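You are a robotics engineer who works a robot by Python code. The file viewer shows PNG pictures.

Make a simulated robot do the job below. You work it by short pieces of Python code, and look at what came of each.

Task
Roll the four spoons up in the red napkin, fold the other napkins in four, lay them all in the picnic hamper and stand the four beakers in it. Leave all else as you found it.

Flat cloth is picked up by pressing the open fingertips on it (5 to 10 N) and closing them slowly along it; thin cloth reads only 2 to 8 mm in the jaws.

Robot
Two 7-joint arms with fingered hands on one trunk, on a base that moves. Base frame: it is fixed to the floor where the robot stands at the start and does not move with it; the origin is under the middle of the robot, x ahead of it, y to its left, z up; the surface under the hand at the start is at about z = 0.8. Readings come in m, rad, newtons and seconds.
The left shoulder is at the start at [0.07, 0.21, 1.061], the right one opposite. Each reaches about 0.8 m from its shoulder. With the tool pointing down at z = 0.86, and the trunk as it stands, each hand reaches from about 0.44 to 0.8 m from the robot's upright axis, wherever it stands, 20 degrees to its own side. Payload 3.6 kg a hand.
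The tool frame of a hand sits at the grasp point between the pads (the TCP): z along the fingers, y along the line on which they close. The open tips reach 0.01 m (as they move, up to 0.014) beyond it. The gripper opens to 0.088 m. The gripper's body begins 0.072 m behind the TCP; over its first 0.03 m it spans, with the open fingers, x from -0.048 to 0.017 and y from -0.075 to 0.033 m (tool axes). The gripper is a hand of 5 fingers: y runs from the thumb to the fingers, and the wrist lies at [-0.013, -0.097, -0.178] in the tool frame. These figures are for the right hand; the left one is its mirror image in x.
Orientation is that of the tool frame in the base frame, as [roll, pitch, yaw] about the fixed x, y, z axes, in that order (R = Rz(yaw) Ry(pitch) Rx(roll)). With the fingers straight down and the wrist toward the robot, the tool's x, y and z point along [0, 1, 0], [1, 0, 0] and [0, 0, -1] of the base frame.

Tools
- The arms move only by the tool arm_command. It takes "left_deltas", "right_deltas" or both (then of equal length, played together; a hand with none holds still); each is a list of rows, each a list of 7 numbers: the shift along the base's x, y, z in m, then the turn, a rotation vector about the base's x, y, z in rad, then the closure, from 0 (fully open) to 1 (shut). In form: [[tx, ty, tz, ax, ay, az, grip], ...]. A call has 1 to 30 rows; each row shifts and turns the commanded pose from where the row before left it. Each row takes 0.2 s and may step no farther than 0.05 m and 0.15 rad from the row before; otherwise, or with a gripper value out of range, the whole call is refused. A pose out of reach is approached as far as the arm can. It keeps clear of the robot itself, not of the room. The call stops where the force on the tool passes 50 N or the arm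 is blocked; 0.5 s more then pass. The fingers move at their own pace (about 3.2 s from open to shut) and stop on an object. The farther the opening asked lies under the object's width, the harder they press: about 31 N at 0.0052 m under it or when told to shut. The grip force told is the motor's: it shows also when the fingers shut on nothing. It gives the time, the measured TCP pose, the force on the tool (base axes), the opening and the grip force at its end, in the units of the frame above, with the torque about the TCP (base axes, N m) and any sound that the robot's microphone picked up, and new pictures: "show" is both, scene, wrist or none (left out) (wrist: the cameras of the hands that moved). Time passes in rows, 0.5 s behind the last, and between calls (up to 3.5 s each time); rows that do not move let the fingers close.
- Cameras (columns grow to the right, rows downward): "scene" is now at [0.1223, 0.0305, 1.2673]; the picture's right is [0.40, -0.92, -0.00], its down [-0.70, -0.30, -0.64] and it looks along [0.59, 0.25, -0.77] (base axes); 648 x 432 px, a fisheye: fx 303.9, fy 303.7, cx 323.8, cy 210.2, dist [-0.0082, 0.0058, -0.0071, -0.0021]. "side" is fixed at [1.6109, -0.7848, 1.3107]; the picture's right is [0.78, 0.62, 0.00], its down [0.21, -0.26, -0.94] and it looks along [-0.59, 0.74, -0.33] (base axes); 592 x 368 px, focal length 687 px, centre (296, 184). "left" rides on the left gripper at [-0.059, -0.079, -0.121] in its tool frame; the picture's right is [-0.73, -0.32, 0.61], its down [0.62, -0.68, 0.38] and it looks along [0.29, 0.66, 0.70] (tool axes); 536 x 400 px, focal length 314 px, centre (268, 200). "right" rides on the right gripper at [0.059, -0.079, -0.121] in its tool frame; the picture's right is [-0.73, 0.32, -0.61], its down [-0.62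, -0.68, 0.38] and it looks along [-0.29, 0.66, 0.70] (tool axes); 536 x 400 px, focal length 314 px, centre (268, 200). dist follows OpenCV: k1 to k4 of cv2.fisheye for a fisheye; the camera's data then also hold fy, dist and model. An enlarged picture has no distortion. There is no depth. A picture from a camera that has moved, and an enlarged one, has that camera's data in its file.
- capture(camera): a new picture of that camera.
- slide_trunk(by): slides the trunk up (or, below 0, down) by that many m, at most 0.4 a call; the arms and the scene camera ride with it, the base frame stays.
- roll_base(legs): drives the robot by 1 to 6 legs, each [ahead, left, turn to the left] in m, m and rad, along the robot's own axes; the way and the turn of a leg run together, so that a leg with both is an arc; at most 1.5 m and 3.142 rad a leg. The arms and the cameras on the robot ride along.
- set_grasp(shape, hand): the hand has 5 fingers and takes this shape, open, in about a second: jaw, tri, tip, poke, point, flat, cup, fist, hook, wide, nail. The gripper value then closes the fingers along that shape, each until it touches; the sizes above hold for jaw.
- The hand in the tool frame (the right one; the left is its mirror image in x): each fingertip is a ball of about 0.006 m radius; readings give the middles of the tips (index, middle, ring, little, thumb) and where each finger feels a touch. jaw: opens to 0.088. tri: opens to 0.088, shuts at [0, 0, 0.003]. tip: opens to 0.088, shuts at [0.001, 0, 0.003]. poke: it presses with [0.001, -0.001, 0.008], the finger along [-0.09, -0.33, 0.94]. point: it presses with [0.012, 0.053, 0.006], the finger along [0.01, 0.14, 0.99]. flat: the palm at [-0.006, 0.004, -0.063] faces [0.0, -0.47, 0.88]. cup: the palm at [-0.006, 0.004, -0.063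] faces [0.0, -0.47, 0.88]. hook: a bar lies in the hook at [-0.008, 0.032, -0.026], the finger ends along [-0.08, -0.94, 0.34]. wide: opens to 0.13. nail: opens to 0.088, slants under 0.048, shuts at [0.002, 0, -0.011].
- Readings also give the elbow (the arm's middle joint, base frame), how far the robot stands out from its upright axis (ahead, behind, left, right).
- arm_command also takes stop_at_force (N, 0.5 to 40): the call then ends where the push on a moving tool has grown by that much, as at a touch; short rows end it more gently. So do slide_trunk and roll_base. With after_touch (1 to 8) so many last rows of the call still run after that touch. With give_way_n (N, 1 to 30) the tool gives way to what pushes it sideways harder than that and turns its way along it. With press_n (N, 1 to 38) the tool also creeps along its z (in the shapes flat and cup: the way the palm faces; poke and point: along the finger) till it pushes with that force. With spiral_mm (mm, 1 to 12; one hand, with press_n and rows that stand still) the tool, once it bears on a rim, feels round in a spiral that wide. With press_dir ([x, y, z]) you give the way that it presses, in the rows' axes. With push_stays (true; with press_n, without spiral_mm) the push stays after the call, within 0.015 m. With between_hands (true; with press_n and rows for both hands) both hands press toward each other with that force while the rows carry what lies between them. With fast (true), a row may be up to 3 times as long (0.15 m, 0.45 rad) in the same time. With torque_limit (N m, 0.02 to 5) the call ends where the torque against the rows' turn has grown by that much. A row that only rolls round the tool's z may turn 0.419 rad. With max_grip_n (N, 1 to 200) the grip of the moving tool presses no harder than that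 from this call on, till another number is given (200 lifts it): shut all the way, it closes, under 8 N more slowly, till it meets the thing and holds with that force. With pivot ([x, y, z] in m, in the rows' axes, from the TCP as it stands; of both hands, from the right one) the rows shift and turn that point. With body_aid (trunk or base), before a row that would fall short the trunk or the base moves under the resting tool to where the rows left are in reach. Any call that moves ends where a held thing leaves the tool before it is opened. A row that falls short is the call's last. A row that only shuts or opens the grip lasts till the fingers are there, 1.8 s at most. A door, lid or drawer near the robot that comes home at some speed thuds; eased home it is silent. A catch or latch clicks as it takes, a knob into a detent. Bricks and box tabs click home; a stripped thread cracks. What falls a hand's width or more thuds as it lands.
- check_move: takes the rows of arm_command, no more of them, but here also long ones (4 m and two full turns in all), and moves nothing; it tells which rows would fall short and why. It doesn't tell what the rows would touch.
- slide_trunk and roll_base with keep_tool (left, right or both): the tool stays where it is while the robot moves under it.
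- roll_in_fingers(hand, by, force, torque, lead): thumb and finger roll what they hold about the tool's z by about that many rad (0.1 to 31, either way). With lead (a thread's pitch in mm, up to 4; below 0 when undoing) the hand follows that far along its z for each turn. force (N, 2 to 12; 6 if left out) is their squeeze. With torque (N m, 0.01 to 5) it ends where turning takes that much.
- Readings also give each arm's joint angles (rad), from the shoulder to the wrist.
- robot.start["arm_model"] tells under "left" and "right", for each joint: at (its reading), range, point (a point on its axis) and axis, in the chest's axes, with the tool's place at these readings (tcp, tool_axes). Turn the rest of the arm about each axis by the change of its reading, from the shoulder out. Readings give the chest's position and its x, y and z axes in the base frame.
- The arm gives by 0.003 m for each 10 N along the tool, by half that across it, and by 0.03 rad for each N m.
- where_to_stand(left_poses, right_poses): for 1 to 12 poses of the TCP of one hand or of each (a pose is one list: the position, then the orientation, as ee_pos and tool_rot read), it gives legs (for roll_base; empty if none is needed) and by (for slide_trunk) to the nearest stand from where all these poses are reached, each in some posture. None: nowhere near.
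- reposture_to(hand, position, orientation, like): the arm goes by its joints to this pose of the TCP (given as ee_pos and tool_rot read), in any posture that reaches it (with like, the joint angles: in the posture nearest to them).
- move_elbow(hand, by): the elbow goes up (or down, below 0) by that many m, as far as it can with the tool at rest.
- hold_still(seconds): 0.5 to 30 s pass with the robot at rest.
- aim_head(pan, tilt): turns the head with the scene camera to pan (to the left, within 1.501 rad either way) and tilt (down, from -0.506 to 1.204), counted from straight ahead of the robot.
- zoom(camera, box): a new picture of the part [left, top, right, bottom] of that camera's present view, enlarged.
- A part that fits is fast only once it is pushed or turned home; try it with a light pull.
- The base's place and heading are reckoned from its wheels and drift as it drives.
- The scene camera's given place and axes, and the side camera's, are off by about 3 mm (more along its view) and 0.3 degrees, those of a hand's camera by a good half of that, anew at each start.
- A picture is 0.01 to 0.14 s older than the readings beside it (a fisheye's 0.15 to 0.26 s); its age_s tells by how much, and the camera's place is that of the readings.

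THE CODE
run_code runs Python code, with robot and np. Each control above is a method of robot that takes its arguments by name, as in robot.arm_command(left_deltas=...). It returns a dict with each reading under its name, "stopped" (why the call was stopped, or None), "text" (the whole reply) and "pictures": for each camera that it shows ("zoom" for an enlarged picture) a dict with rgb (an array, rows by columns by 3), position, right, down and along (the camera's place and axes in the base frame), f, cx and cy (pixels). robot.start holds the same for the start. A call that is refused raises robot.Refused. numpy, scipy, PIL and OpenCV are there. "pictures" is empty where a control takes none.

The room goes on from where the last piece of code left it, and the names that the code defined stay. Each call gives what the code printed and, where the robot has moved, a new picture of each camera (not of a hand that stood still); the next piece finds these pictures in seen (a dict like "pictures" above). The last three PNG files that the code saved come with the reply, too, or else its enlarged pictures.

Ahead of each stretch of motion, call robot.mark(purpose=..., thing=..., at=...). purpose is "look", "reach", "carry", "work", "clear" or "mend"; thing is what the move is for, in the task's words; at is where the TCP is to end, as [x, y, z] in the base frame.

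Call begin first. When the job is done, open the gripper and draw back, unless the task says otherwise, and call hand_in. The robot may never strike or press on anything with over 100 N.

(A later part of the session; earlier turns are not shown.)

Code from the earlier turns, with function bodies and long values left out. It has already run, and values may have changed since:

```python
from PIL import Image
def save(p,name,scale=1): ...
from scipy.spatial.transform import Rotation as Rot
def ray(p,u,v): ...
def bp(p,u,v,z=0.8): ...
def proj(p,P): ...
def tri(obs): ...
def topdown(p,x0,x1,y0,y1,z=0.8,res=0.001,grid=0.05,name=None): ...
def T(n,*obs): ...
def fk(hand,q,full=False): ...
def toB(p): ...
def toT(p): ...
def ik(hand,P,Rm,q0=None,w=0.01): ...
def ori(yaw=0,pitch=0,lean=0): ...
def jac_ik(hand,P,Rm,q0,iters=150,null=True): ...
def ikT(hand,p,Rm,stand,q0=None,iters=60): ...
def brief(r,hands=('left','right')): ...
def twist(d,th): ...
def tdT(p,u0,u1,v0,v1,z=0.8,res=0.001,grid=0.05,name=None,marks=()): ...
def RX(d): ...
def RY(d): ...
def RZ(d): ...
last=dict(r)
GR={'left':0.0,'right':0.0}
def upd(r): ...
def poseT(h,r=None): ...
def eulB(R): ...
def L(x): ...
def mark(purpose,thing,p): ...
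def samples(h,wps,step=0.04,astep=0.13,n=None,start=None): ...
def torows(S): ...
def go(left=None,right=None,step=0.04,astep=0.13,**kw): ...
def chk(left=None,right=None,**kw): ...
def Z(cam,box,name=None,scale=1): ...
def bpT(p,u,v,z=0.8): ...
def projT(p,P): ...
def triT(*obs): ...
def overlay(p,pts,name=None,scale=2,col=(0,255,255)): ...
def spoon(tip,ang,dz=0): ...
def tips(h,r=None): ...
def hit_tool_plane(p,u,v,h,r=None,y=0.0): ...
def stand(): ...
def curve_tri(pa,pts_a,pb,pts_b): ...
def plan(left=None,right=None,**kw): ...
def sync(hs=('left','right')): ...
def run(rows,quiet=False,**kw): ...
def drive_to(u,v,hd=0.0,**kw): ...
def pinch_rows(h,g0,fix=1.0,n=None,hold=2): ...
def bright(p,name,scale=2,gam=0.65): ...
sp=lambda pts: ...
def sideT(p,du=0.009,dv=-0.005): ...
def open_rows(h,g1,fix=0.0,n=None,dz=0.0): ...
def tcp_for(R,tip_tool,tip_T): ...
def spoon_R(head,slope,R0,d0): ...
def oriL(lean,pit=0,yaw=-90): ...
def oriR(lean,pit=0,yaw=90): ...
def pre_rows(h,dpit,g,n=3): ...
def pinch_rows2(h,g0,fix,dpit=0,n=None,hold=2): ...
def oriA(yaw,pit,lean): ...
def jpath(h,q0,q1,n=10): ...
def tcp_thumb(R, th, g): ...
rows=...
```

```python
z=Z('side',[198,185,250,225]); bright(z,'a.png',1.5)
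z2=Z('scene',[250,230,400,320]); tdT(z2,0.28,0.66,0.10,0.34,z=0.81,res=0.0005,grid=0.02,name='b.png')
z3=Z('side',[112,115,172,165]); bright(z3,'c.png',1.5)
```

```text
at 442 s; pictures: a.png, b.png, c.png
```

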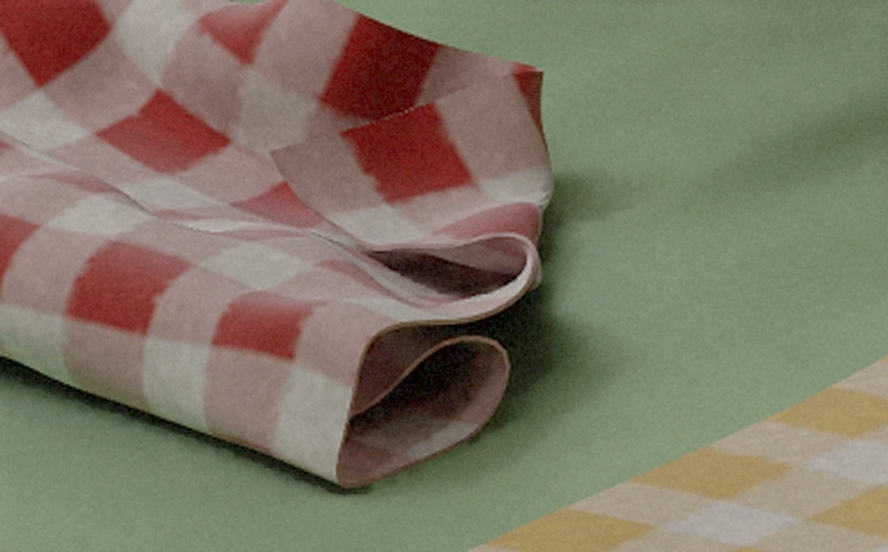

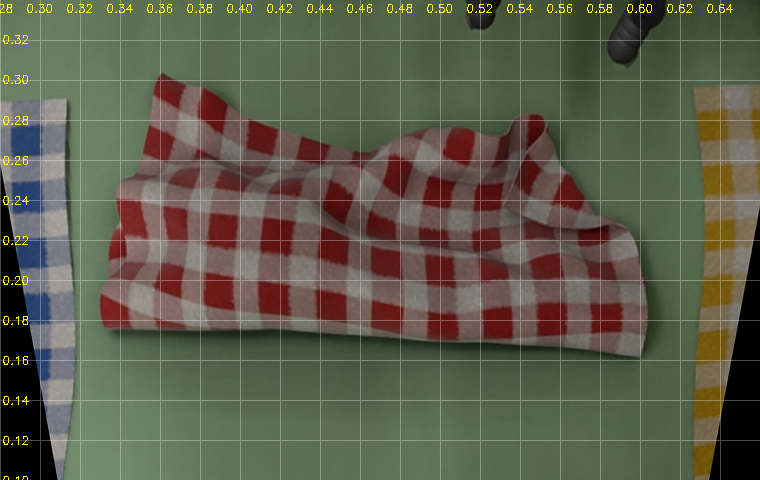

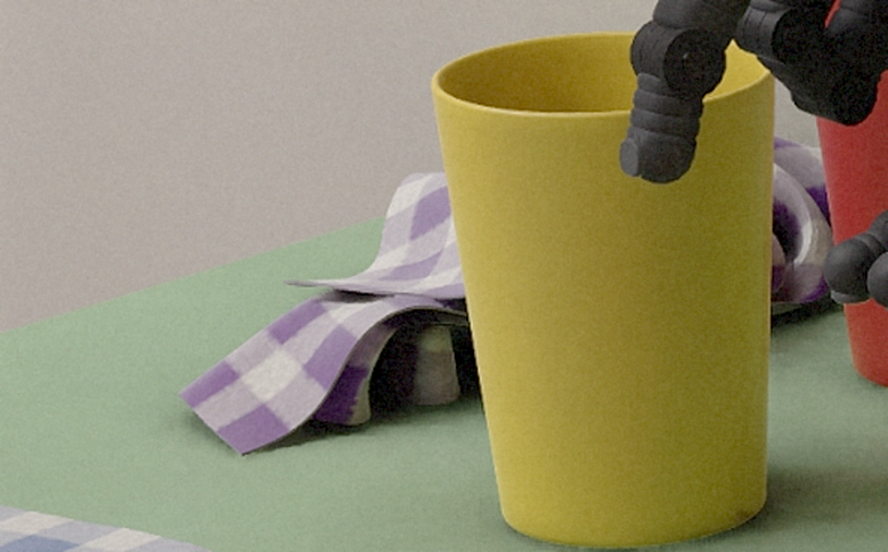

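```python
for h in ('left','right'): print(h,[ (j['range']) for j in robot.start['arm_model'][h]['joints']] if 'joints' in robot.start['arm_model'][h] else robot.start['arm_model'][h].keys())
p=seen['scene']; tdT(p,-0.02,0.36,-0.04,0.60,res=0.001,name='a.png')
print('bin',bpT(p,62,278,0.3) if True else 0)
```

```text
left dict_keys(['at', 'range', 'point', 'axis', 'slides', 'tcp', 'tool_axes'])
right dict_keys(['at', 'range', 'point', 'axis', 'slides', 'tcp', 'tool_axes'])
bin [-0.9857  0.4116  0.3   ]
at 442 s; pictures: a.png
```

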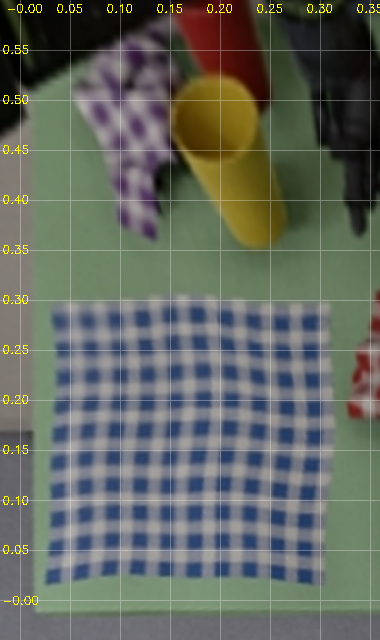

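```python
for h in ('left','right'): print(h,robot.start['arm_model'][h]['range'])
np.set_printoptions(linewidth=160,suppress=True,precision=3)
for st in [(0.20,-0.284,0,1.21),(0.25,-0.284,0,1.21),(0.20,-0.25,0,1.16)]:
  print(st)
  for h,u in(('left',0.075),('right',0.265)):
    q=np.array([1.2,0.6,-1.7,1.8,0.7,-1.1,1.3])
    for p,R in [([u,0.16,0.90],ori(0,0)),([u,0.16,0.81],ori(0,0)),([u,0.18,0.92],ori(0,20)),([u,0.07,0.82],ori(0,35)),([u,0.02,0.83],ori(0,35))]:
        o=ikT(h,p,R,st,q); q=o[0]; print(' ',h,p,o)
  q=np.array([1.2,0.6,-1.7,1.8,0.7,-1.1,1.3])
  for p,R in [([0.17,0.10,0.86],ori(45,10)),([0.17,0.10,0.81],ori(88,0)),([0.17,0.10,0.93],ori(88,15)),([0.30,0.08,0.82],ori(88,35)),([0.45,0.08,0.82],ori(88,35))]:
        o=ikT('right',p,R,st,q); q=o[0]; print('  2nd',p,o)
```

```text
197]]
(0.2, -0.284, 0, 1.21)
  left [0.075, 0.16, 0.9] (array([ 1.659,  0.717, -2.171,  2.227,  0.573, -1.198,  1.855]), np.float64(0.0), np.float64(0.0), np.float64(0.22), array([-0.194,  0.032,  1.216]))
  left [0.075, 0.16, 0.81] (array([ 1.295,  0.708, -2.047,  2.037,  0.333, -1.173,  1.811]), np.float64(0.0), np.float64(0.0), np.float64(0.24), array([-0.19 ,  0.021,  1.13 ]))
  left [0.075, 0.18, 0.92] (array([ 1.583,  0.713, -2.214,  2.298,  0.12 , -1.414,  2.026]), np.float64(0.0), np.float64(0.0), np.float64(0.0), array([-0.194,  0.032,  1.196]))
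  left [0.075, 0.07, 0.82] (array([-0.363,  0.594, -0.769,  2.19 , -1.089, -0.937,  1.402]), np.float64(0.0), np.float64(0.0), np.float64(0.32), array([-0.165, -0.29 ,  0.955]))
  left [0.075, 0.02, 0.83] (array([-0.603,  0.548, -0.686,  2.276, -1.255, -0.862,  1.41 ]), np.float64(0.0), np.float64(0.0), np.float64(0.24), array([-0.154, -0.35 ,  0.974]))
  right [0.265, 0.16, 0.9] (array([ 1.753,  0.431, -2.249,  2.151,  0.674, -1.193,  2.06 ]), np.float64(0.0), np.float64(0.0), np.float64(0.22), array([0.518, 0.071, 1.245]))
  right [0.265, 0.16, 0.81] (array([ 1.401,  0.456, -2.163,  1.966,  0.43 , -1.216,  1.989]), np.float64(0.0), np.float64(0.0), np.float64(0.2), array([0.524, 0.064, 1.146]))
  right [0.265, 0.18, 0.92] (array([ 1.84 ,  0.252, -2.455,  2.22 ,  0.359, -1.414,  2.438]), np.float64(0.0), np.float64(0.0), np.float64(0.0), array([0.469, 0.081, 1.269]))
  right [0.265, 0.07, 0.82] (array([ 1.731, -0.401, -2.566,  2.223,  0.565, -1.414,  3.002]), np.float64(0.1068), np.float64(0.509), np.float64(0.0), array([0.276, 0.061, 1.231]))
  right [0.265, 0.02, 0.83] (array([ 1.731, -0.401, -2.566,  2.317,  0.621, -1.414,  3.002]), np.float64(0.0731), np.float64(0.583), np.float64(0.0), array([0.276, 0.061, 1.23 ]))
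  2nd [0.17, 0.1, 0.86] (array([ 1.109,  0.576, -1.808,  2.154,  0.209, -0.969,  1.198]), np.float64(0.0), np.float64(0.0), np.float64(0.36), array([0.554, 0.026, 1.083]))
  2nd [0.17, 0.1, 0.81] (array([ 1.317,  0.451, -2.004,  1.795,  1.261, -0.468, -0.103]), np.float64(0.0), np.float64(0.0), np.float64(0.56), array([0.52 , 0.06 , 1.126]))
  2nd [0.17, 0.1, 0.93] (array([ 1.357,  0.688, -1.779,  2.037,  1.507, -0.453, -0.304]), np.float64(0.0), np.float64(0.0), np.float64(0.48), array([0.583, 0.033, 1.151]))
  2nd [0.3, 0.08, 0.82] (array([ 0.332,  0.922, -0.95 ,  1.735,  2.29 , -0.783, -1.727]), np.float64(0.0), np.float64(0.0), np.float64(0.57), array([ 0.64 , -0.132,  1.023]))
  2nd [0.45, 0.08, 0.82] (array([ 0.17 ,  1.075, -0.683,  1.488,  2.47 , -1.177, -1.96 ]), np.float64(0.0), np.float64(0.0), np.float64(0.24), array([ 0.671, -0.165,  1.054]))
(0.25, -0.284, 0, 1.21)
  left [0.075, 0.16, 0.9] (array([ 1.526,  0.957, -2.027,  2.256,  0.529, -1.167,  1.636]), np.float64(0.0), np.float64(0.0), np.float64(0.25), array([-0.196, -0.018,  1.189]))
  left [0.075, 0.16, 0.81] (array([ 1.196,  0.897, -1.931,  2.064,  0.292, -1.093,  1.663]), np.float64(0.0), np.float64(0.0), np.float64(0.32), array([-0.183, -0.021,  1.123]))
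  left [0.075, 0.18, 0.92] (array([ 1.163,  1.029, -1.753,  2.329,  0.013, -1.291,  1.661]), np.float64(0.0), np.float64(0.0), np.float64(0.12), array([-0.208, -0.05 ,  1.133]))
  left [0.075, 0.07, 0.82] (array([-0.322,  0.827, -0.805,  2.219, -1.052, -0.986,  1.592]), np.float64(0.0), np.float64(0.0), np.float64(0.29), array([-0.172, -0.266,  0.992]))
  left [0.075, 0.02, 0.83] (array([-0.621,  0.76 , -0.639,  2.306, -1.22 , -0.899,  1.579]), np.float64(0.0), np.float64(0.0), np.float64(0.21), array([-0.159, -0.332,  1.006]))
  right [0.265, 0.16, 0.9] (array([ 1.791,  0.223, -2.259,  2.059,  0.776, -1.175,  2.156]), np.float64(0.0), np.float64(0.0), np.float64(0.24), array([0.506, 0.085, 1.259]))
  right [0.265, 0.16, 0.81] (array([ 1.455,  0.254, -2.213,  1.878,  0.532, -1.219,  2.091]), np.float64(0.0), np.float64(0.0), np.float64(0.19), array([0.515, 0.083, 1.158]))
  right [0.265, 0.18, 0.92] (array([ 1.863,  0.052, -2.424,  2.125,  0.505, -1.401,  2.505]), np.float64(0.0), np.float64(0.0), np.float64(0.01), array([0.457, 0.085, 1.278]))
  right [0.265, 0.07, 0.82] (array([ 1.689, -0.401, -2.566,  2.102,  0.606, -1.414,  3.002]), np.float64(0.0613), np.float64(0.46), np.float64(0.0), array([0.326, 0.062, 1.219]))
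  right [0.265, 0.02, 0.83] (array([ 1.694, -0.401, -2.566,  2.202,  0.665, -1.414,  3.002]), np.float64(0.0316), np.float64(0.531), np.float64(0.0), array([0.326, 0.062, 1.22 ]))
  2nd [0.17, 0.1, 0.86] (array([ 1.144,  0.395, -1.833,  2.056,  0.23 , -1.027,  1.269]), np.float64(0.0), np.float64(0.0), np.float64(0.39), array([0.552, 0.049, 1.082]))
  2nd [0.17, 0.1, 0.81] (array([ 1.307,  0.3  , -1.989,  1.702,  1.228, -0.485, -0.004]), np.float64(0.0), np.float64(0.0), np.float64(0.58), array([0.525, 0.072, 1.121]))
  2nd [0.17, 0.1, 0.93] (array([ 1.355,  0.527, -1.771,  1.965,  1.36 , -0.458, -0.106]), np.float64(0.0), np.float64(0.0), np.float64(0.55), array([0.59 , 0.057, 1.145]))
  2nd [0.3, 0.08, 0.82] (array([ 0.415,  0.84 , -1.068,  1.761,  2.211, -0.664, -1.634]), np.float64(0.0), np.float64(0.0), np.float64(0.65), array([ 0.672, -0.112,  1.011]))
  2nd [0.45, 0.08, 0.82] (array([ 0.171,  1.022, -0.7  ,  1.6  ,  2.389, -1.055, -1.869]), np.float64(0.0), np.float64(0.0), np.float64(0.36), array([ 0.712, -0.163,  1.04 ]))
(0.2, -0.25, 0, 1.16)
  left [0.075, 0.16, 0.9] (array([ 1.903,  0.702, -2.271,  2.413,  0.69 , -1.23 ,  1.964]), np.float64(0.0), np.float64(0.0), np.float64(0.1), array([-0.191,  0.06 ,  1.224]))
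  left [0.075, 0.16, 0.81] (array([ 1.514,  0.715, -2.193,  2.261,  0.403, -1.268,  1.939]), np.float64(0.0), np.float64(0.0), np.float64(0.15), array([-0.194,  0.064,  1.13 ]))
  left [0.075, 0.18, 0.92] (array([ 2.05 ,  0.446, -2.564,  2.494,  0.306, -1.414,  2.436]), np.float64(0.0001), np.float64(0.001), np.float64(0.0), array([-0.128,  0.081,  1.27 ]))
  left [0.075, 0.07, 0.82] (array([-0.549,  0.567, -0.689,  2.406, -1.097, -0.933,  1.234]), np.float64(0.0), np.float64(0.0), np.float64(0.11), array([-0.159, -0.302,  0.919]))
  left [0.075, 0.02, 0.83] (array([-0.72 ,  0.606, -0.731,  2.472, -1.298, -0.945,  1.33 ]), np.float64(0.0), np.float64(0.0), np.float64(0.04), array([-0.169, -0.338,  0.948]))
  right [0.265, 0.16, 0.9] (array([ 1.984,  0.381, -2.302,  2.329,  0.803, -1.19 ,  2.188]), np.float64(0.0), np.float64(0.0), np.float64(0.18), array([0.504, 0.095, 1.26 ]))
  right [0.265, 0.16, 0.81] (array([ 1.639,  0.396, -2.299,  2.185,  0.533, -1.271,  2.178]), np.float64(0.0), np.float64(0.0), np.float64(0.14), array([0.509, 0.111, 1.161]))
  right [0.265, 0.18, 0.92] (array([ 2.08 ,  0.145, -2.486,  2.406,  0.515, -1.414,  2.597]), np.float64(0.0), np.float64(0.0), np.float64(0.0), array([0.437, 0.097, 1.29 ]))
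  right [0.265, 0.07, 0.82] (array([ 1.881, -0.401, -2.566,  2.394,  0.661, -1.414,  3.002]), np.float64(0.0468), np.float64(0.5), np.float64(0.0), array([0.276, 0.089, 1.222]))
  right [0.265, 0.02, 0.83] (array([ 1.881, -0.401, -2.566,  2.49 ,  0.726, -1.414,  3.002]), np.float64(0.0176), np.float64(0.588), np.float64(0.0), array([0.276, 0.089, 1.222]))
  2nd [0.17, 0.1, 0.86] (array([ 1.312,  0.549, -1.914,  2.352,  0.26 , -1.113,  1.364]), np.float64(0.0), np.float64(0.0), np.float64(0.16), array([0.547, 0.083, 1.08 ]))
  2nd [0.17, 0.1, 0.81] (array([ 1.436,  0.495, -2.022,  2.023,  1.109, -0.531,  0.168]), np.float64(0.0), np.float64(0.0), np.float64(0.49), array([0.533, 0.097, 1.11 ]))
  2nd [0.17, 0.1, 0.93] (array([ 1.503,  0.728, -1.804,  2.225,  1.382, -0.475, -0.028]), np.float64(0.0), np.float64(0.0), np.float64(0.29), array([0.593, 0.066, 1.137]))
  2nd [0.3, 0.08, 0.82] (array([ 0.348,  1.095, -0.999,  1.997,  2.325, -0.653, -1.654]), np.float64(0.0), np.float64(0.0), np.float64(0.52), array([ 0.672, -0.111,  1.013]))
  2nd [0.45, 0.08, 0.82] (array([-0.136,  1.199, -0.373,  1.751,  2.477, -1.124, -1.875]), np.float64(0.0), np.float64(0.0), np.float64(0.29), array([ 0.692, -0.171,  1.036]))
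at 442 s; pictures: none, as the robot has not moved
```

```python
print(np.array(robot.start['arm_model']['right']['range']).T)
def fmt(o): return '%s e%.3f/%.2f m%.2f el%s'%(np.round(o[0],2),o[1],o[2],o[3],np.round(o[4],2))
for st in [(0.20,-0.284,0,1.21),(0.20,-0.33,0,1.21),(0.20,-0.38,0,1.21)]:
  print(st)
  for h,u in(('left',0.075),('right',0.265)):
    q=np.array([1.2,0.6,-1.7,1.8,0.7,-1.1,1.3])
    for p,R in [([u,0.16,0.81],ori(0,0)),([u,0.12,0.92],ori(0,-10)),([u,0.08,0.92],ori(0,-25)),([u,0.18,0.82],ori(0,-33)),([u,0.24,0.85],ori(0,-33))]:
        o=ikT(h,p,R,st,q); q=o[0]; print(' ',h,p,fmt(o))
    if st[1]<-0.35:
      q=np.array([1.2,0.6,-1.7,1.8,0.7,-1.1,1.3])
      for p,R in [([u,0.16,0.81],ori(0,0)),([u,0.18,0.92],ori(0,15)),([u,0.12,0.86],ori(0,25)),([u,0.07,0.82],ori(0,30)),([u,0.02,0.83],ori(0,30))]:
        o=ikT(h,p,R,st,q); q=o[0]; print('   +',h,p,fmt(o))
```

```text
[[-1.152 -0.401 -2.566  0.035 -2.862 -1.414 -3.002]
 [ 2.967  2.566  2.566  2.513  2.862  1.414  3.002]]
(0.2, -0.284, 0, 1.21)
  left [0.075, 0.16, 0.81] [ 1.24  0.73 -1.98  2.04  0.32 -1.19  1.76] e0.000/0.00 m0.23 el[-0.19  0.01  1.12]
  left [0.075, 0.12, 0.92] [ 1.8   0.72 -2.21  2.3   0.85 -1.15  1.81] e0.000/0.00 m0.21 el[-0.19  0.03  1.25]
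  left [0.075, 0.08, 0.92] [ 1.84  0.71 -2.2   2.27  1.19 -1.1   1.64] e0.000/0.00 m0.24 el[-0.19  0.03  1.26]
  left [0.075, 0.18, 0.82] [ 1.49  0.54 -2.07  1.6   1.39 -1.    1.15] e0.000/0.00 m0.41 el[-0.15  0.06  1.17]
  left [0.075, 0.24, 0.85] [ 1.54  0.45 -2.07  1.36  1.6  -1.03  0.93] e0.000/0.00 m0.38 el[-0.12  0.07  1.19]
  right [0.265, 0.16, 0.81] [ 1.38  0.47 -2.14  1.97  0.42 -1.22  1.97] e0.000/0.00 m0.19 el[0.53 0.06 1.14]
  right [0.265, 0.12, 0.92] [ 1.86  0.44 -2.24  2.22  0.94 -1.12  1.99] e0.000/0.00 m0.29 el[0.52 0.07 1.28]
  right [0.265, 0.08, 0.92] [ 1.86  0.46 -2.2   2.2   1.26 -1.05  1.79] e0.000/0.00 m0.32 el[0.53 0.06 1.28]
  right [0.265, 0.18, 0.82] [ 1.49  0.37 -2.08  1.53  1.43 -1.01  1.24] e0.000/0.00 m0.41 el[0.5  0.08 1.17]
  right [0.265, 0.24, 0.85] [ 1.54  0.29 -2.07  1.28  1.63 -1.04  1.  ] e0.000/0.00 m0.38 el[0.47 0.09 1.19]
(0.2, -0.33, 0, 1.21)
  left [0.075, 0.16, 0.81] [ 1.24  0.69 -1.91  1.88  0.41 -1.1   1.65] e0.000/0.00 m0.32 el[-0.18 -0.02  1.12]
  left [0.075, 0.12, 0.92] [ 1.77  0.7  -2.15  2.14  0.93 -1.1   1.66] e0.000/0.00 m0.32 el[-0.19 -0.01  1.24]
  left [0.075, 0.08, 0.92] [ 1.81  0.69 -2.16  2.1   1.28 -1.07  1.48] e0.000/0.00 m0.34 el[-0.19 -0.01  1.26]
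  left [0.075, 0.18, 0.82] [ 1.47  0.46 -2.05  1.37  1.52 -1.    0.97] e0.000/0.00 m0.41 el[-0.12  0.02  1.17]
  left [0.075, 0.24, 0.85] [ 1.5   0.33 -2.04  1.06  1.72 -1.06  0.72] e0.000/0.00 m0.36 el[-0.09  0.04  1.18]
  right [0.265, 0.16, 0.81] [ 1.34  0.47 -2.03  1.81  0.48 -1.14  1.81] e0.000/0.00 m0.28 el[0.53 0.01 1.13]
  right [0.265, 0.12, 0.92] [ 1.81  0.46 -2.18  2.06  0.99 -1.08  1.81] e0.000/0.00 m0.33 el[0.53 0.02 1.26]
  right [0.265, 0.08, 0.92] [ 1.83  0.47 -2.16  2.03  1.34 -1.04  1.61] e0.000/0.00 m0.37 el[0.53 0.02 1.27]
  right [0.265, 0.18, 0.82] [ 1.47  0.3  -2.05  1.3   1.54 -1.01  1.05] e0.000/0.00 m0.40 el[0.48 0.04 1.17]
  right [0.265, 0.24, 0.85] [ 1.49  0.18 -2.04  0.97  1.74 -1.08  0.78] e0.000/0.00 m0.34 el[0.44 0.04 1.17]
(0.2, -0.38, 0, 1.21)
  left [0.075, 0.16, 0.81] [ 1.23  0.63 -1.84  1.69  0.5  -1.    1.52] e0.000/0.00 m0.41 el[-0.17 -0.06  1.11]
  left [0.075, 0.12, 0.92] [ 1.72  0.66 -2.08  1.94  1.01 -1.04  1.5 ] e0.000/0.00 m0.37 el[-0.18 -0.05  1.24]
  left [0.075, 0.08, 0.92] [ 1.78  0.63 -2.13  1.9   1.38 -1.05  1.32] e0.000/0.00 m0.37 el[-0.17 -0.05  1.25]
  left [0.075, 0.18, 0.82] [ 1.43  0.33 -2.02  1.06  1.65 -1.02  0.75] e0.000/0.00 m0.39 el[-0.09 -0.02  1.16]
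  left [0.075, 0.24, 0.85] [ 1.4   0.11 -1.98  0.52  1.83 -1.15  0.4 ] e0.000/0.00 m0.26 el[-0.02 -0.01  1.15]
   + left [0.075, 0.16, 0.81] [ 1.23  0.63 -1.84  1.69  0.5  -1.    1.52] e0.000/0.00 m0.41 el[-0.17 -0.06  1.11]
   + left [0.075, 0.18, 0.92] [ 1.48  0.71 -1.93  1.94  0.35 -1.13  1.7 ] e0.000/0.00 m0.28 el[-0.19 -0.06  1.18]
   + left [0.075, 0.12, 0.86] [ 0.79  0.78 -1.49  2.05 -0.24 -1.26  1.59] e0.000/0.00 m0.15 el[-0.21 -0.14  1.04]
   + left [0.075, 0.07, 0.82] [ 0.07  0.63 -0.89  2.05 -0.66 -1.03  1.31] e0.000/0.00 m0.38 el[-0.17 -0.28  0.95]
   + left [0.075, 0.02, 0.83] [-0.29  0.48 -0.63  2.19 -0.76 -0.9   1.08] e0.000/0.00 m0.32 el[-0.14 -0.37  0.93]
  right [0.265, 0.16, 0.81] [ 1.29  0.45 -1.92  1.62  0.54 -1.05  1.63] e0.000/0.00 m0.36 el[ 0.52 -0.04  1.12]
  right [0.265, 0.12, 0.92] [ 1.76  0.46 -2.12  1.87  1.06 -1.04  1.63] e0.000/0.00 m0.37 el[ 0.52 -0.03  1.25]
  right [0.265, 0.08, 0.92] [ 1.79  0.44 -2.13  1.83  1.43 -1.03  1.43] e0.000/0.00 m0.38 el[ 0.52 -0.03  1.26]
  right [0.265, 0.18, 0.82] [ 1.42  0.18 -2.02  0.97  1.67 -1.05  0.81] e0.000/0.00 m0.37 el[ 0.44 -0.01  1.15]
  right [0.265, 0.24, 0.85] [ 1.32 -0.15 -1.85  0.15  1.75 -1.22  0.32] e0.002/0.00 m0.12 el[ 0.34 -0.02  1.13]
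   + right [0.265, 0.16, 0.81] [ 1.29  0.45 -1.92  1.62  0.54 -1.05  1.63] e0.000/0.00 m0.36 el[ 0.52 -0.04  1.12]
   + right [0.265, 0.18, 0.92] [ 1.6   0.47 -2.08  1.87  0.43 -1.17  1.88] e0.000/0.00 m0.24 el[ 0.53 -0.03  1.2 ]
   + right [0.265, 0.12, 0.86] [ 1.62  0.23 -2.49  1.98  0.16 -1.41  2.44] e0.000/0.00 m0.00 el[ 0.46 -0.01  1.2 ]
   + right [0.265, 0.07, 0.82] [ 0.    0.37 -0.83  1.98 -0.75 -1.03  1.14] e0.000/0.00 m0.39 el[ 0.5  -0.29  0.92]
   + right [0.265, 0.02, 0.83] [-0.29  0.24 -0.66  2.12 -0.86 -0.89  0.95] e0.000/0.00 m0.39 el[ 0.47 -0.38  0.91]
at 442 s; pictures: none, as the robot has not moved
```

```python
print([k for k in last.keys()])
qr=np.array(last['right joint angles'] if 'right joint angles' in last else [1.58,0.38,-2.215,1.011,-0.262,1.016,2.019])
o=ikT('right',[0.525,0.175,0.90],ori(0,0),stand(),np.array([1.7,0.45,-2.15,2.05,0.7,-1.15,1.95])); print(fmt(o))
print(jpath('right',qr,o[0]))
rows=plan(None,[([0.525,0.175,0.90],ori(0,0),0.17)]); print(robot.check_move(**rows)['text'][:600])
rows=plan([([0.335,0.175,0.90],ori(0,0),0.17)],None); print(robot.check_move(**rows)['text'][:300])
```

```text
['stopped', 'text', 'time_s', 'left_ee_pos', 'left_tool_rot', 'left_contact_force', 'left_moment', 'left_gripper_width', 'left_grasp_force', 'left_shape', 'left_fingertips', 'left_joint angles', 'left_elbow', 'right_ee_pos', 'right_tool_rot', 'right_contact_force', 'right_moment', 'right_gripper_width', 'right_grasp_force', 'right_shape', 'right_fingertips', 'right_joint angles', 'right_elbow', 'trunk travel left (down, up)', 'robot x, y, heading', 'stands out', 'chest position', 'chest axes', 'head pan, tilt', 'cut short', 'pictures', "left joints allow a turn about the tool's z of", "right joints allow a turn about the tool's z of", 'left_mean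 force', 'right_mean force', 'left_touch', 'stopped in row 6 (left hand)', 'stopped in row 4 (left hand)', 'right_touch', 'stopped in row 9 (right hand)', 'stopped in row 14 (left hand)', 'stopped in row 2 (left hand)']
[ 1.74  0.41 -2.23  2.09  0.69 -1.18  2.03] e0.000/0.00 m0.24 el[0.78 0.08 1.24]
[[ 0.544  0.259  0.909 -0.133 -0.415 -0.9    0.77   0.081  1.198]
 [ 0.506  0.268  0.913 -0.248 -0.336 -0.908  0.771  0.081  1.203]
 [ 0.475  0.274  0.918 -0.342 -0.259 -0.903  0.772  0.081  1.207]
 [ 0.452  0.279  0.923 -0.408 -0.185 -0.894  0.773  0.081  1.212]
 [ 0.438  0.28   0.925 -0.443 -0.116 -0.889  0.774  0.081  1.217]
 [ 0.433  0.276  0.924 -0.445 -0.057 -0.894  0.774  0.08   1.221]
 [ 0.436  0.268  0.919 -0.416 -0.011 -0.909  0.775  0.08   1.226]
 [ 0.448  0.253  0.913 -0.354  0.019 -0.935  0.776  0.079  1.23 ]
 [ 0.467  0.233  0.906 -0.263  0.03  -0.964  0.777  0.079  1.234]
 [ 0.493  0.206  0.901 -0.144  0.022 -0.989  0.778  0.078  1.239]
 [ 0.525  0.175  0.9    0.     0.    -1.     0.779  0.077  1.243]]
right hand would fall short: row 6, 7, 8, 9, 10, 11 (row 6: joint 3, 7 at its end (1 is at the shoulder); short by 0.01 m and 0.14 rad; another posture of the arm reaches the last pose; with body_aid the robot looks for a place from which the rows are in reach)
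right fingertips at the last pose, as now bent (base frame): [[0.644, 0.1, 0.894], [0.66, 0.102, 0.894], [0.673, 0.104, 0.896], [0.686, 0.106, 0.907], [0.656, 0.04, 0.895]]
every row is in reach
left fingertips at the last pose, as now bent (base frame): [[0.467, 0.084, 0.898], [0.453, 0.083, 0.897], [0.443, 0.047, 0.948], [0.433, 0.044, 0.953], [0.466, 0.023, 0.898]]
at 442 s; pictures: scene, side
```

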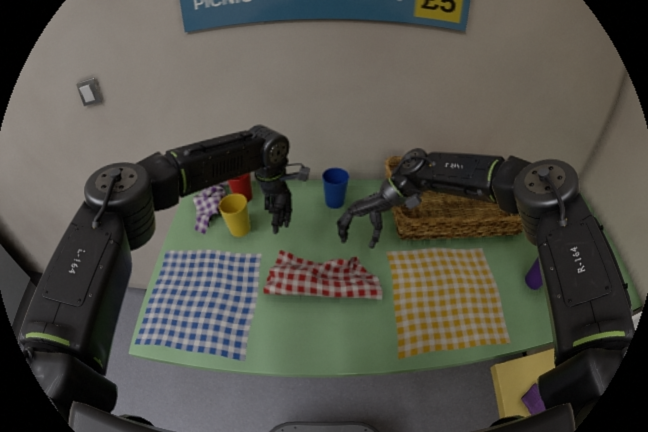

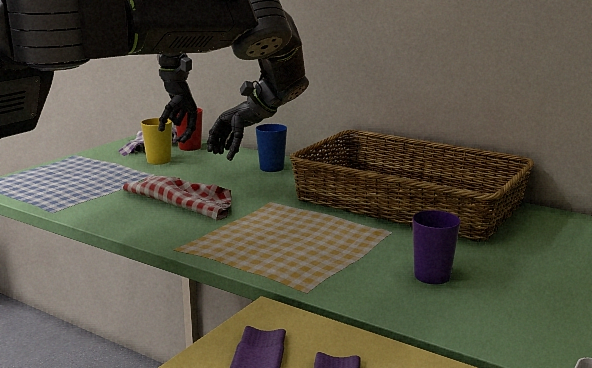

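```python
def jposes(h,q0,q1,n=10):
    ur,vr,hd,zc=stand(); Rc=Rot.from_euler('z',90+hd,degrees=True).as_matrix(); out=[]
    for s in np.linspace(0,1,n+1):
        f=fk(h,q0+(q1-q0)*s,True); out.append((Rc@f[0]+[ur,vr,zc],Rc@f[1]))
    return out
JP=jposes('right',qr,o[0],10)
WR=[([0.53,0.25,0.915],JP[3][1],0.4,4),([0.52,0.22,0.915],JP[6][1],0.3,4),([0.52,0.19,0.905],JP[8][1],0.2,3),([0.525,0.175,0.90],ori(0,0),0.17,3)]
WL=[([0.335,0.175,0.90],ori(0,0),0.17)]
rows=plan(WL,WR); t=robot.check_move(**rows)['text']; print(t[:400])
```

```text
every row is in reach
left fingertips at the last pose, as now bent (base frame): [[0.468, 0.085, 0.898], [0.454, 0.083, 0.897], [0.443, 0.047, 0.948], [0.433, 0.044, 0.953], [0.466, 0.023, 0.899]]
right fingertips at the last pose, as now bent (base frame): [[0.644, 0.101, 0.894], [0.66, 0.102, 0.894], [0.673, 0.104, 0.896], [0.685, 0.107, 0.907], [0.656, 0.041, 0.895]]
at 442 s; pictures: scene, side
```

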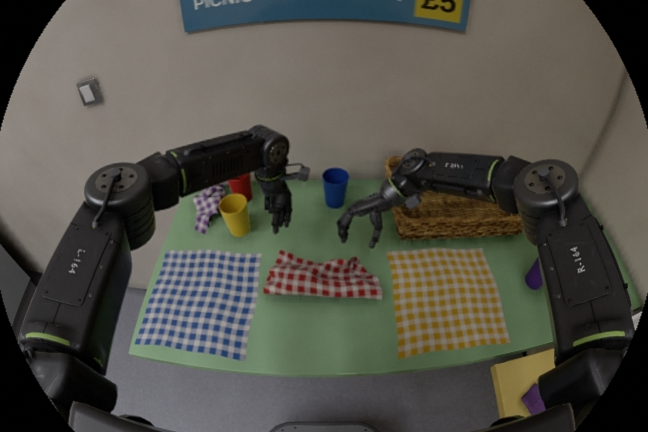

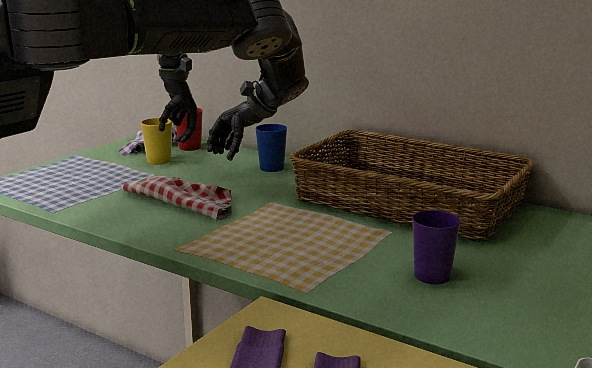

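```python
mark('reach','blue napkin',[0.075,0.16,0.81])
upd(robot.set_grasp(shape='jaw',hand='left')); GR['left']=0
rows=plan(WL,WR)
r=run(rows)
if not r['stopped']:
    r=drive_to(0.21,-0.30)
    z=Z('scene',[215,215,385,385]); tdT(z,-0.02,0.36,-0.04,0.34,res=0.0005,grid=0.02,name='a.png')
```

```text
t 446.4 stopped None base [0.6412, -0.3932, 1.667] chest z 1.2117
  left T [0.334 0.175 0.901] F [0.9, -0.5, -0.3] w 0.074 g 0.0 q [1.576, 0.778, -2.061, 2.19, 0.572, -1.203, 1.735] elb [0.06 0.02 1.2 ]
  right T [0.524 0.175 0.897] F [-0.2, 0.5, -0.7] w 0.0726 g 0.0 q [1.761, 0.386, -2.257, 2.087, 0.7, -1.157, 2.053] elb [0.77 0.07 1.25]
  > left joints allow a turn about the tool's z of: [0.873, -1.745]
  > right joints allow a turn about the tool's z of: [1.92, -1.047]
t 448.5 stopped None base [0.377, -0.4338, 1.667] chest z 1.2118
  left T [0.068 0.162 0.901] F [0.7, -0.3, -0.4] w 0.0724 g 0.0 q [1.574, 0.782, -2.059, 2.189, 0.572, -1.197, 1.733] elb [-0.21  0.    1.2 ]
  right T [0.259 0.162 0.897] F [-0.5, 0.6, -0.8] w 0.0726 g 0.0 q [1.761, 0.387, -2.257, 2.087, 0.7, -1.155, 2.053] elb [0.51 0.06 1.25]
stand [ 0.204 -0.297  0.241  1.212]
at 448 s; pictures: scene, right, left, side, a.png
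```

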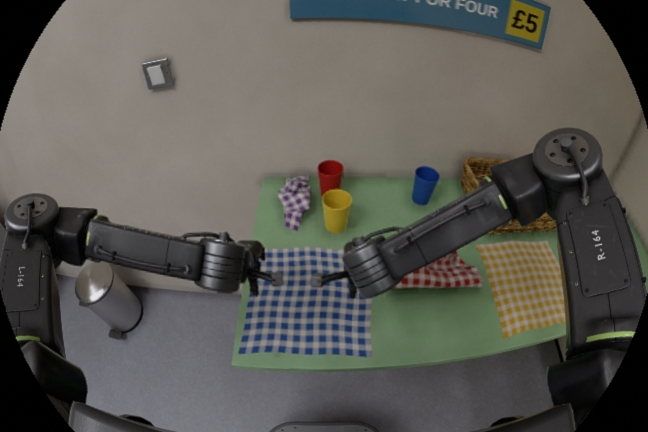

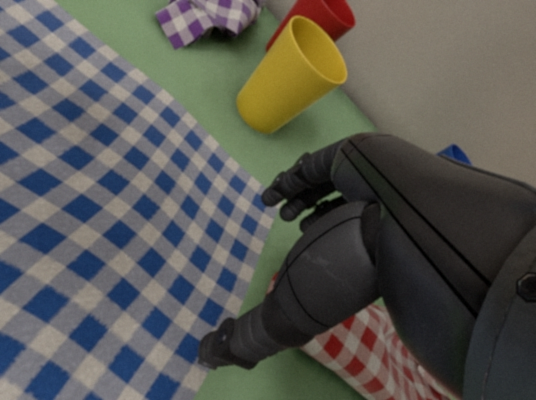

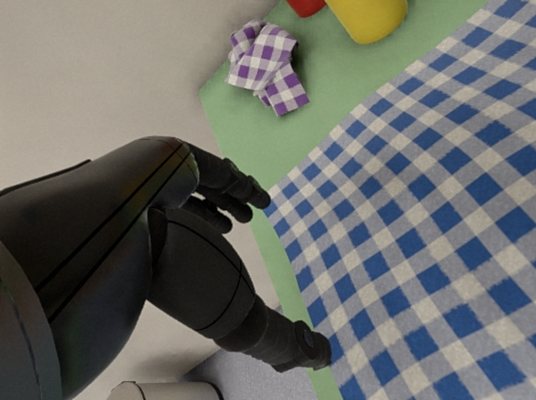

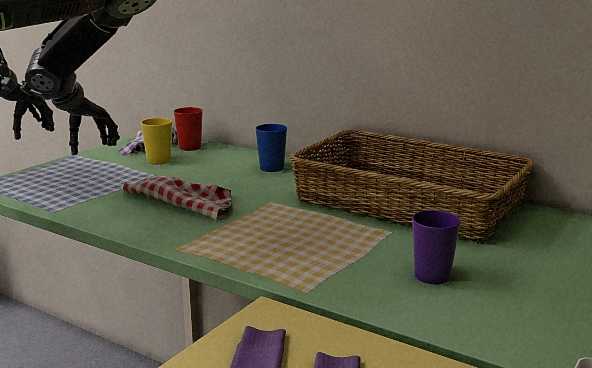

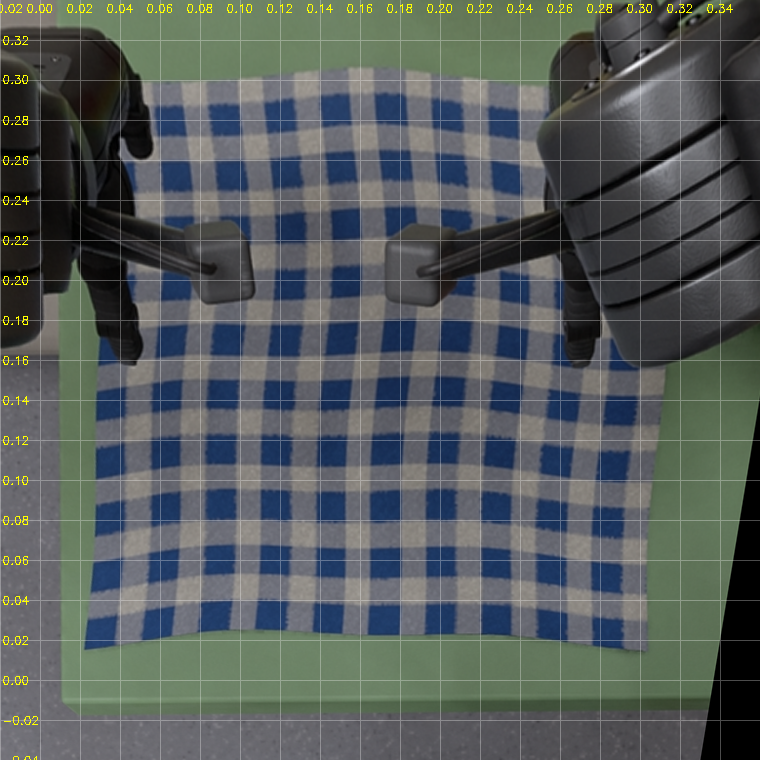

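```python
a=tdT(seen['left'],-0.02,0.36,0.0,0.34,res=0.0007,grid=0.02); b=tdT(seen['right'],-0.02,0.36,0.0,0.34,res=0.0007,grid=0.02)
Image.fromarray(np.hstack([a,b])).save('a.png')
pz_s=Z('scene',[268,168,322,238]); bright(pz_s,'b.png',1.3)
pz_l=Z('left',[210,10,330,125]); bright(pz_l,'c.png',1.5,0.9)
pz_r=Z('right',[145,0,275,60])
for h in ('left','right'): print(np.round((tips(h)-poseT(h)[0])@poseT(h)[1],4))
```

```text
[[-0.004  0.043  0.004]
 [ 0.009  0.042  0.003]
 [ 0.023  0.043  0.   ]
 [ 0.036  0.042 -0.012]
 [ 0.001 -0.043  0.003]]
[[ 0.005  0.042  0.002]
 [-0.009  0.042  0.003]
 [-0.024  0.043  0.001]
 [-0.036  0.043 -0.013]
 [-0.001 -0.043  0.003]]
at 448 s; pictures: a.png, b.png, c.png
```

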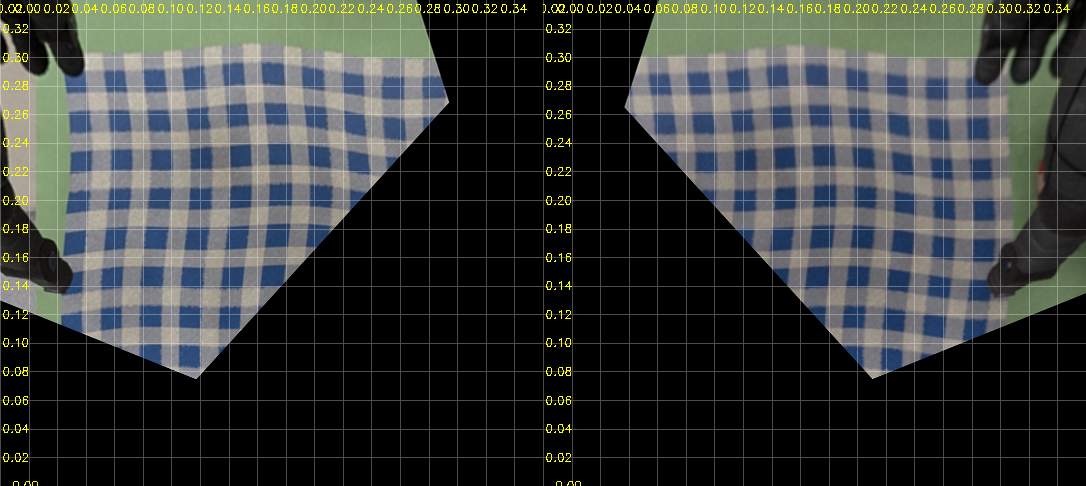

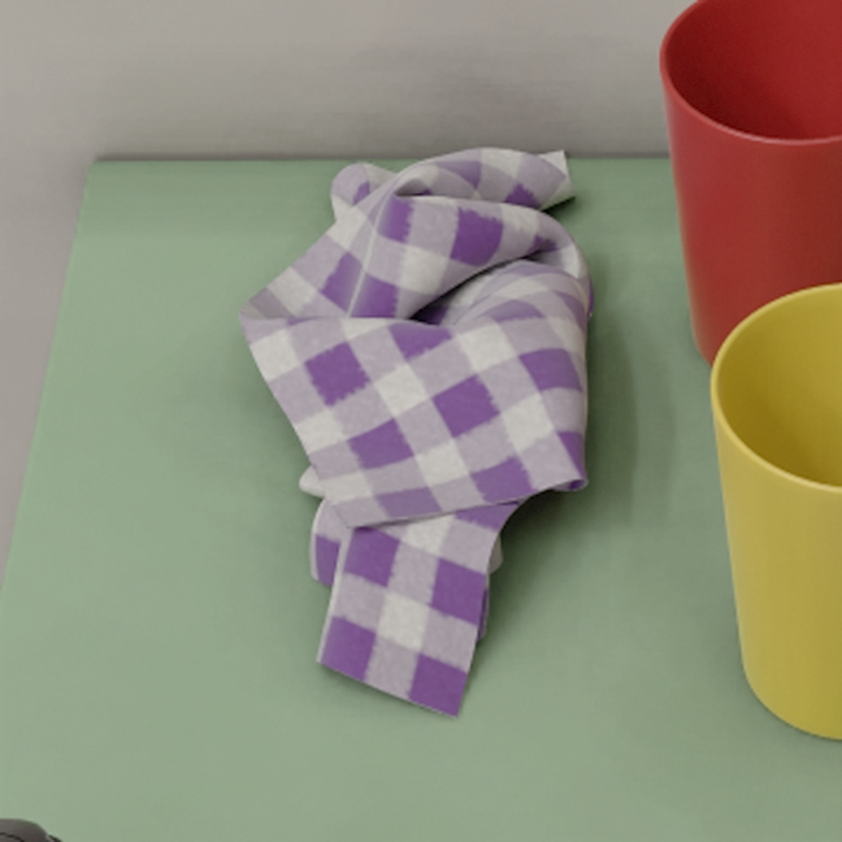

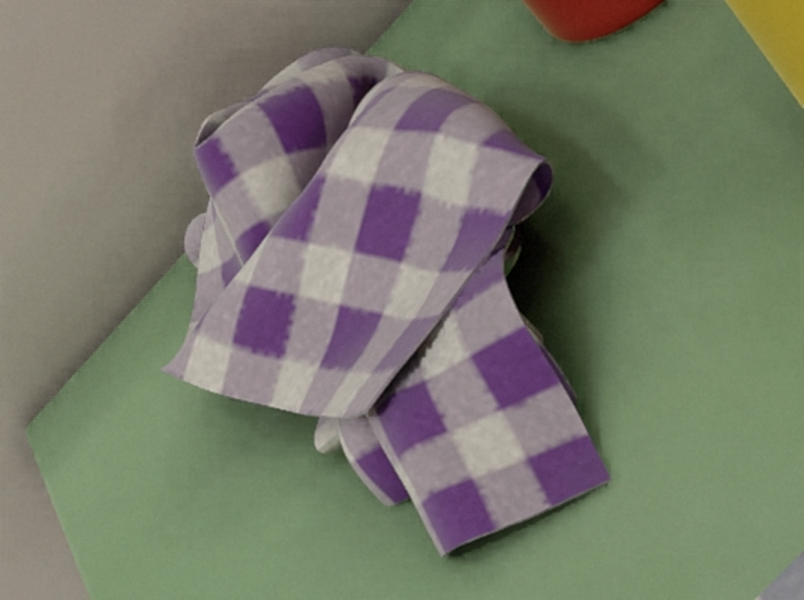

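```python
mark('reach','blue napkin',[0.076,0.1585,0.808])
r=go([([0.076,0.1585,0.83],ori(0,1),0.17,2),([0.076,0.1585,0.8085],None,None,3)],[([0.256,0.1575,0.83],ori(0,1),0.17,2),([0.256,0.1575,0.8085],None,None,3)])
for h in ('left','right'): print(h,tips(h)[:,2].round(4),last.get(h+'_touch'))
```

```text
t 449.9 stopped None base [0.3767, -0.4338, 1.667] chest z 1.2119
  left T [0.074 0.158 0.809] F [1.6, 0.5, 4.6] w 0.0721 g 0.0 q [1.358, 0.677, -2.119, 2.004, 0.333, -1.129, 1.861] elb [-0.18  0.01  1.14]
  right T [0.254 0.157 0.809] F [0.1, 0.0, 0.8] w 0.0726 g 0.1 q [1.491, 0.349, -2.272, 1.918, 0.466, -1.166, 2.098] elb [0.49 0.06 1.17]
  > left joints allow a turn about the tool's z of: [1.222, -1.396]
  > right joints allow a turn about the tool's z of: [1.571, -6.283]
left [0.805 0.807 0.81  0.822 0.806] [None, None, None, None, [-0.0021, -0.0158, 0.0008]]
right [0.808 0.807 0.809 0.823 0.806] [None, None, None, None, [0.0033, -0.005, 0.0071]]
at 450 s; pictures: scene, right, left, side
```

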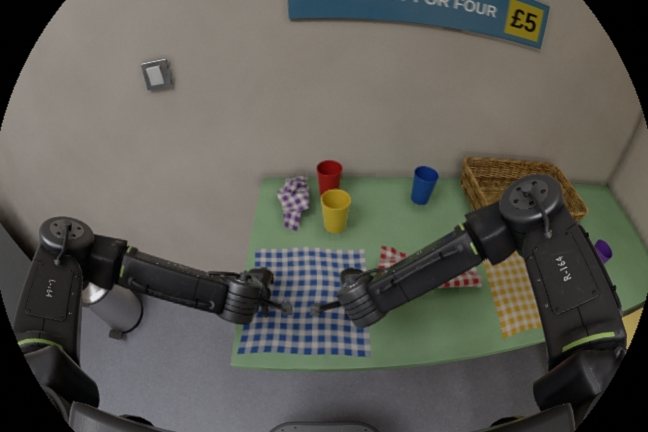

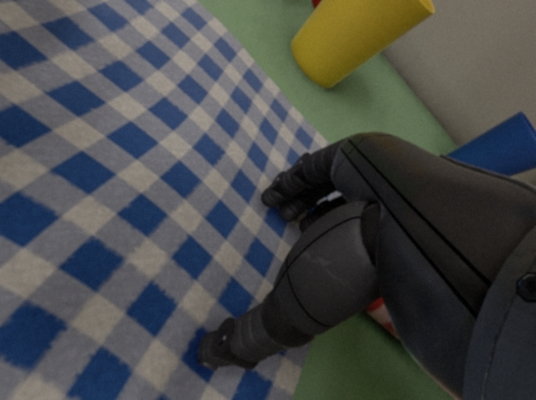

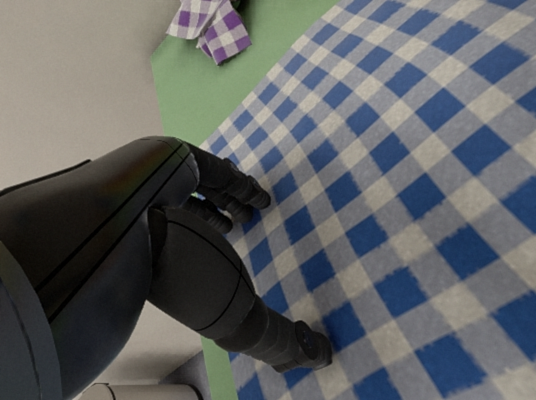

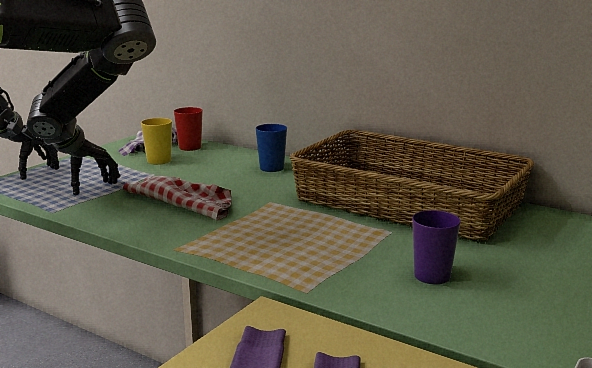

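```python
print(r['text'][-1500:])
mark('work','blue napkin',[0.076,0.1585,0.808])
rows={h+'_deltas':[[0,0,0,0,0,0,0.17]]*4+pinch_rows2(h,0.17,0,2) for h in ('left','right')}
r=run(rows,press_n=9,press_dir=[0,0,-1],max_grip_n=9)
Z('scene',[215,235,385,385],'a.png'); Z('side',[0,130,140,220],'b.png')
```

```text
time_s: 449.9
left_ee_pos: [0.2054, 0.0132, 0.8094]
left_tool_rot: [3.129, 0.0, -3.053]
left_contact_force: [1.6, 0.5, 4.6]
left_moment: [-0.11, 0.18, 0.12]
left_gripper_width: 0.0721
left_grasp_force: 0.0
left_shape: jaw
left_fingertips: [[-0.0044, 0.0427, 0.0044], [0.009, 0.0426, 0.0028], [0.0231, 0.0432, 0.0002], [0.0356, 0.042, -0.0123], [0.0009, -0.043, 0.0026]]
left_joint angles: [1.358, 0.677, -2.119, 2.004, 0.333, -1.129, 1.861]
left_elbow: [-0.037, -0.153, 1.143]
right_ee_pos: [0.3847, 0.0291, 0.8093]
right_tool_rot: [3.126, 0.004, -3.046]
right_contact_force: [0.1, 0.0, 0.8]
right_moment: [0.03, 0.01, -0.03]
right_gripper_width: 0.0726
right_grasp_force: 0.1
right_shape: jaw
right_fingertips: [[0.0054, 0.0416, 0.0022], [-0.0085, 0.0417, 0.0032], [-0.0238, 0.0428, 0.0006], [-0.036, 0.0435, -0.0126], [-0.0004, -0.0432, 0.003]]
right_joint angles: [1.491, 0.349, -2.272, 1.918, 0.466, -1.166, 2.098]
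right_elbow: [0.633, -0.042, 1.17]
left joints allow a turn about the tool's z of: [1.222, -1.396]
right joints allow a turn about the tool's z of: [1.571, -6.283]
trunk travel left (down, up): [-0.748, 0.192]
robot x, y, heading: [0.3767, -0.4338, 1.667]
stands out: [0.52, 0.27, 0.46, 0.36]
chest position: [0.3738, -0.4284, 1.2119]
chest axes: [[-0.0941, 0.9956, -0.0024], [-0.9956, -0.0941, -0.0002], [-0.0004, 0.0023, 1.0]]
head pan, tilt: [0.0, 0.799]
t 455.2 stopped None base [0.3767, -0.4338, 1.667] chest z 1.2119
  left T [0.075 0.159 0.808] F [0.1, 0.1, 8.9] w 0.0108 g 9.0 q [1.33, 0.681, -2.114, 2.007, 0.26, -1.154, 1.89] elb [-0.18  0.01  1.14]
  right T [0.254 0.158 0.808] F [0.4, 2.0, 9.9] w 0.0135 g 9.5 q [1.466, 0.349, -2.269, 1.922, 0.407, -1.206, 2.129] elb [0.49 0.06 1.16]
  > left_touch: [-, -, -, -, [-0.0049, -0.0058, 0.0085]]
  > left joints allow a turn about the tool's z of: [6.283, -1.396]
  > right joints allow a turn about the tool's z of: [1.396, -6.283]
at 455 s; pictures: scene, right, left, side, a.png, b.png
```

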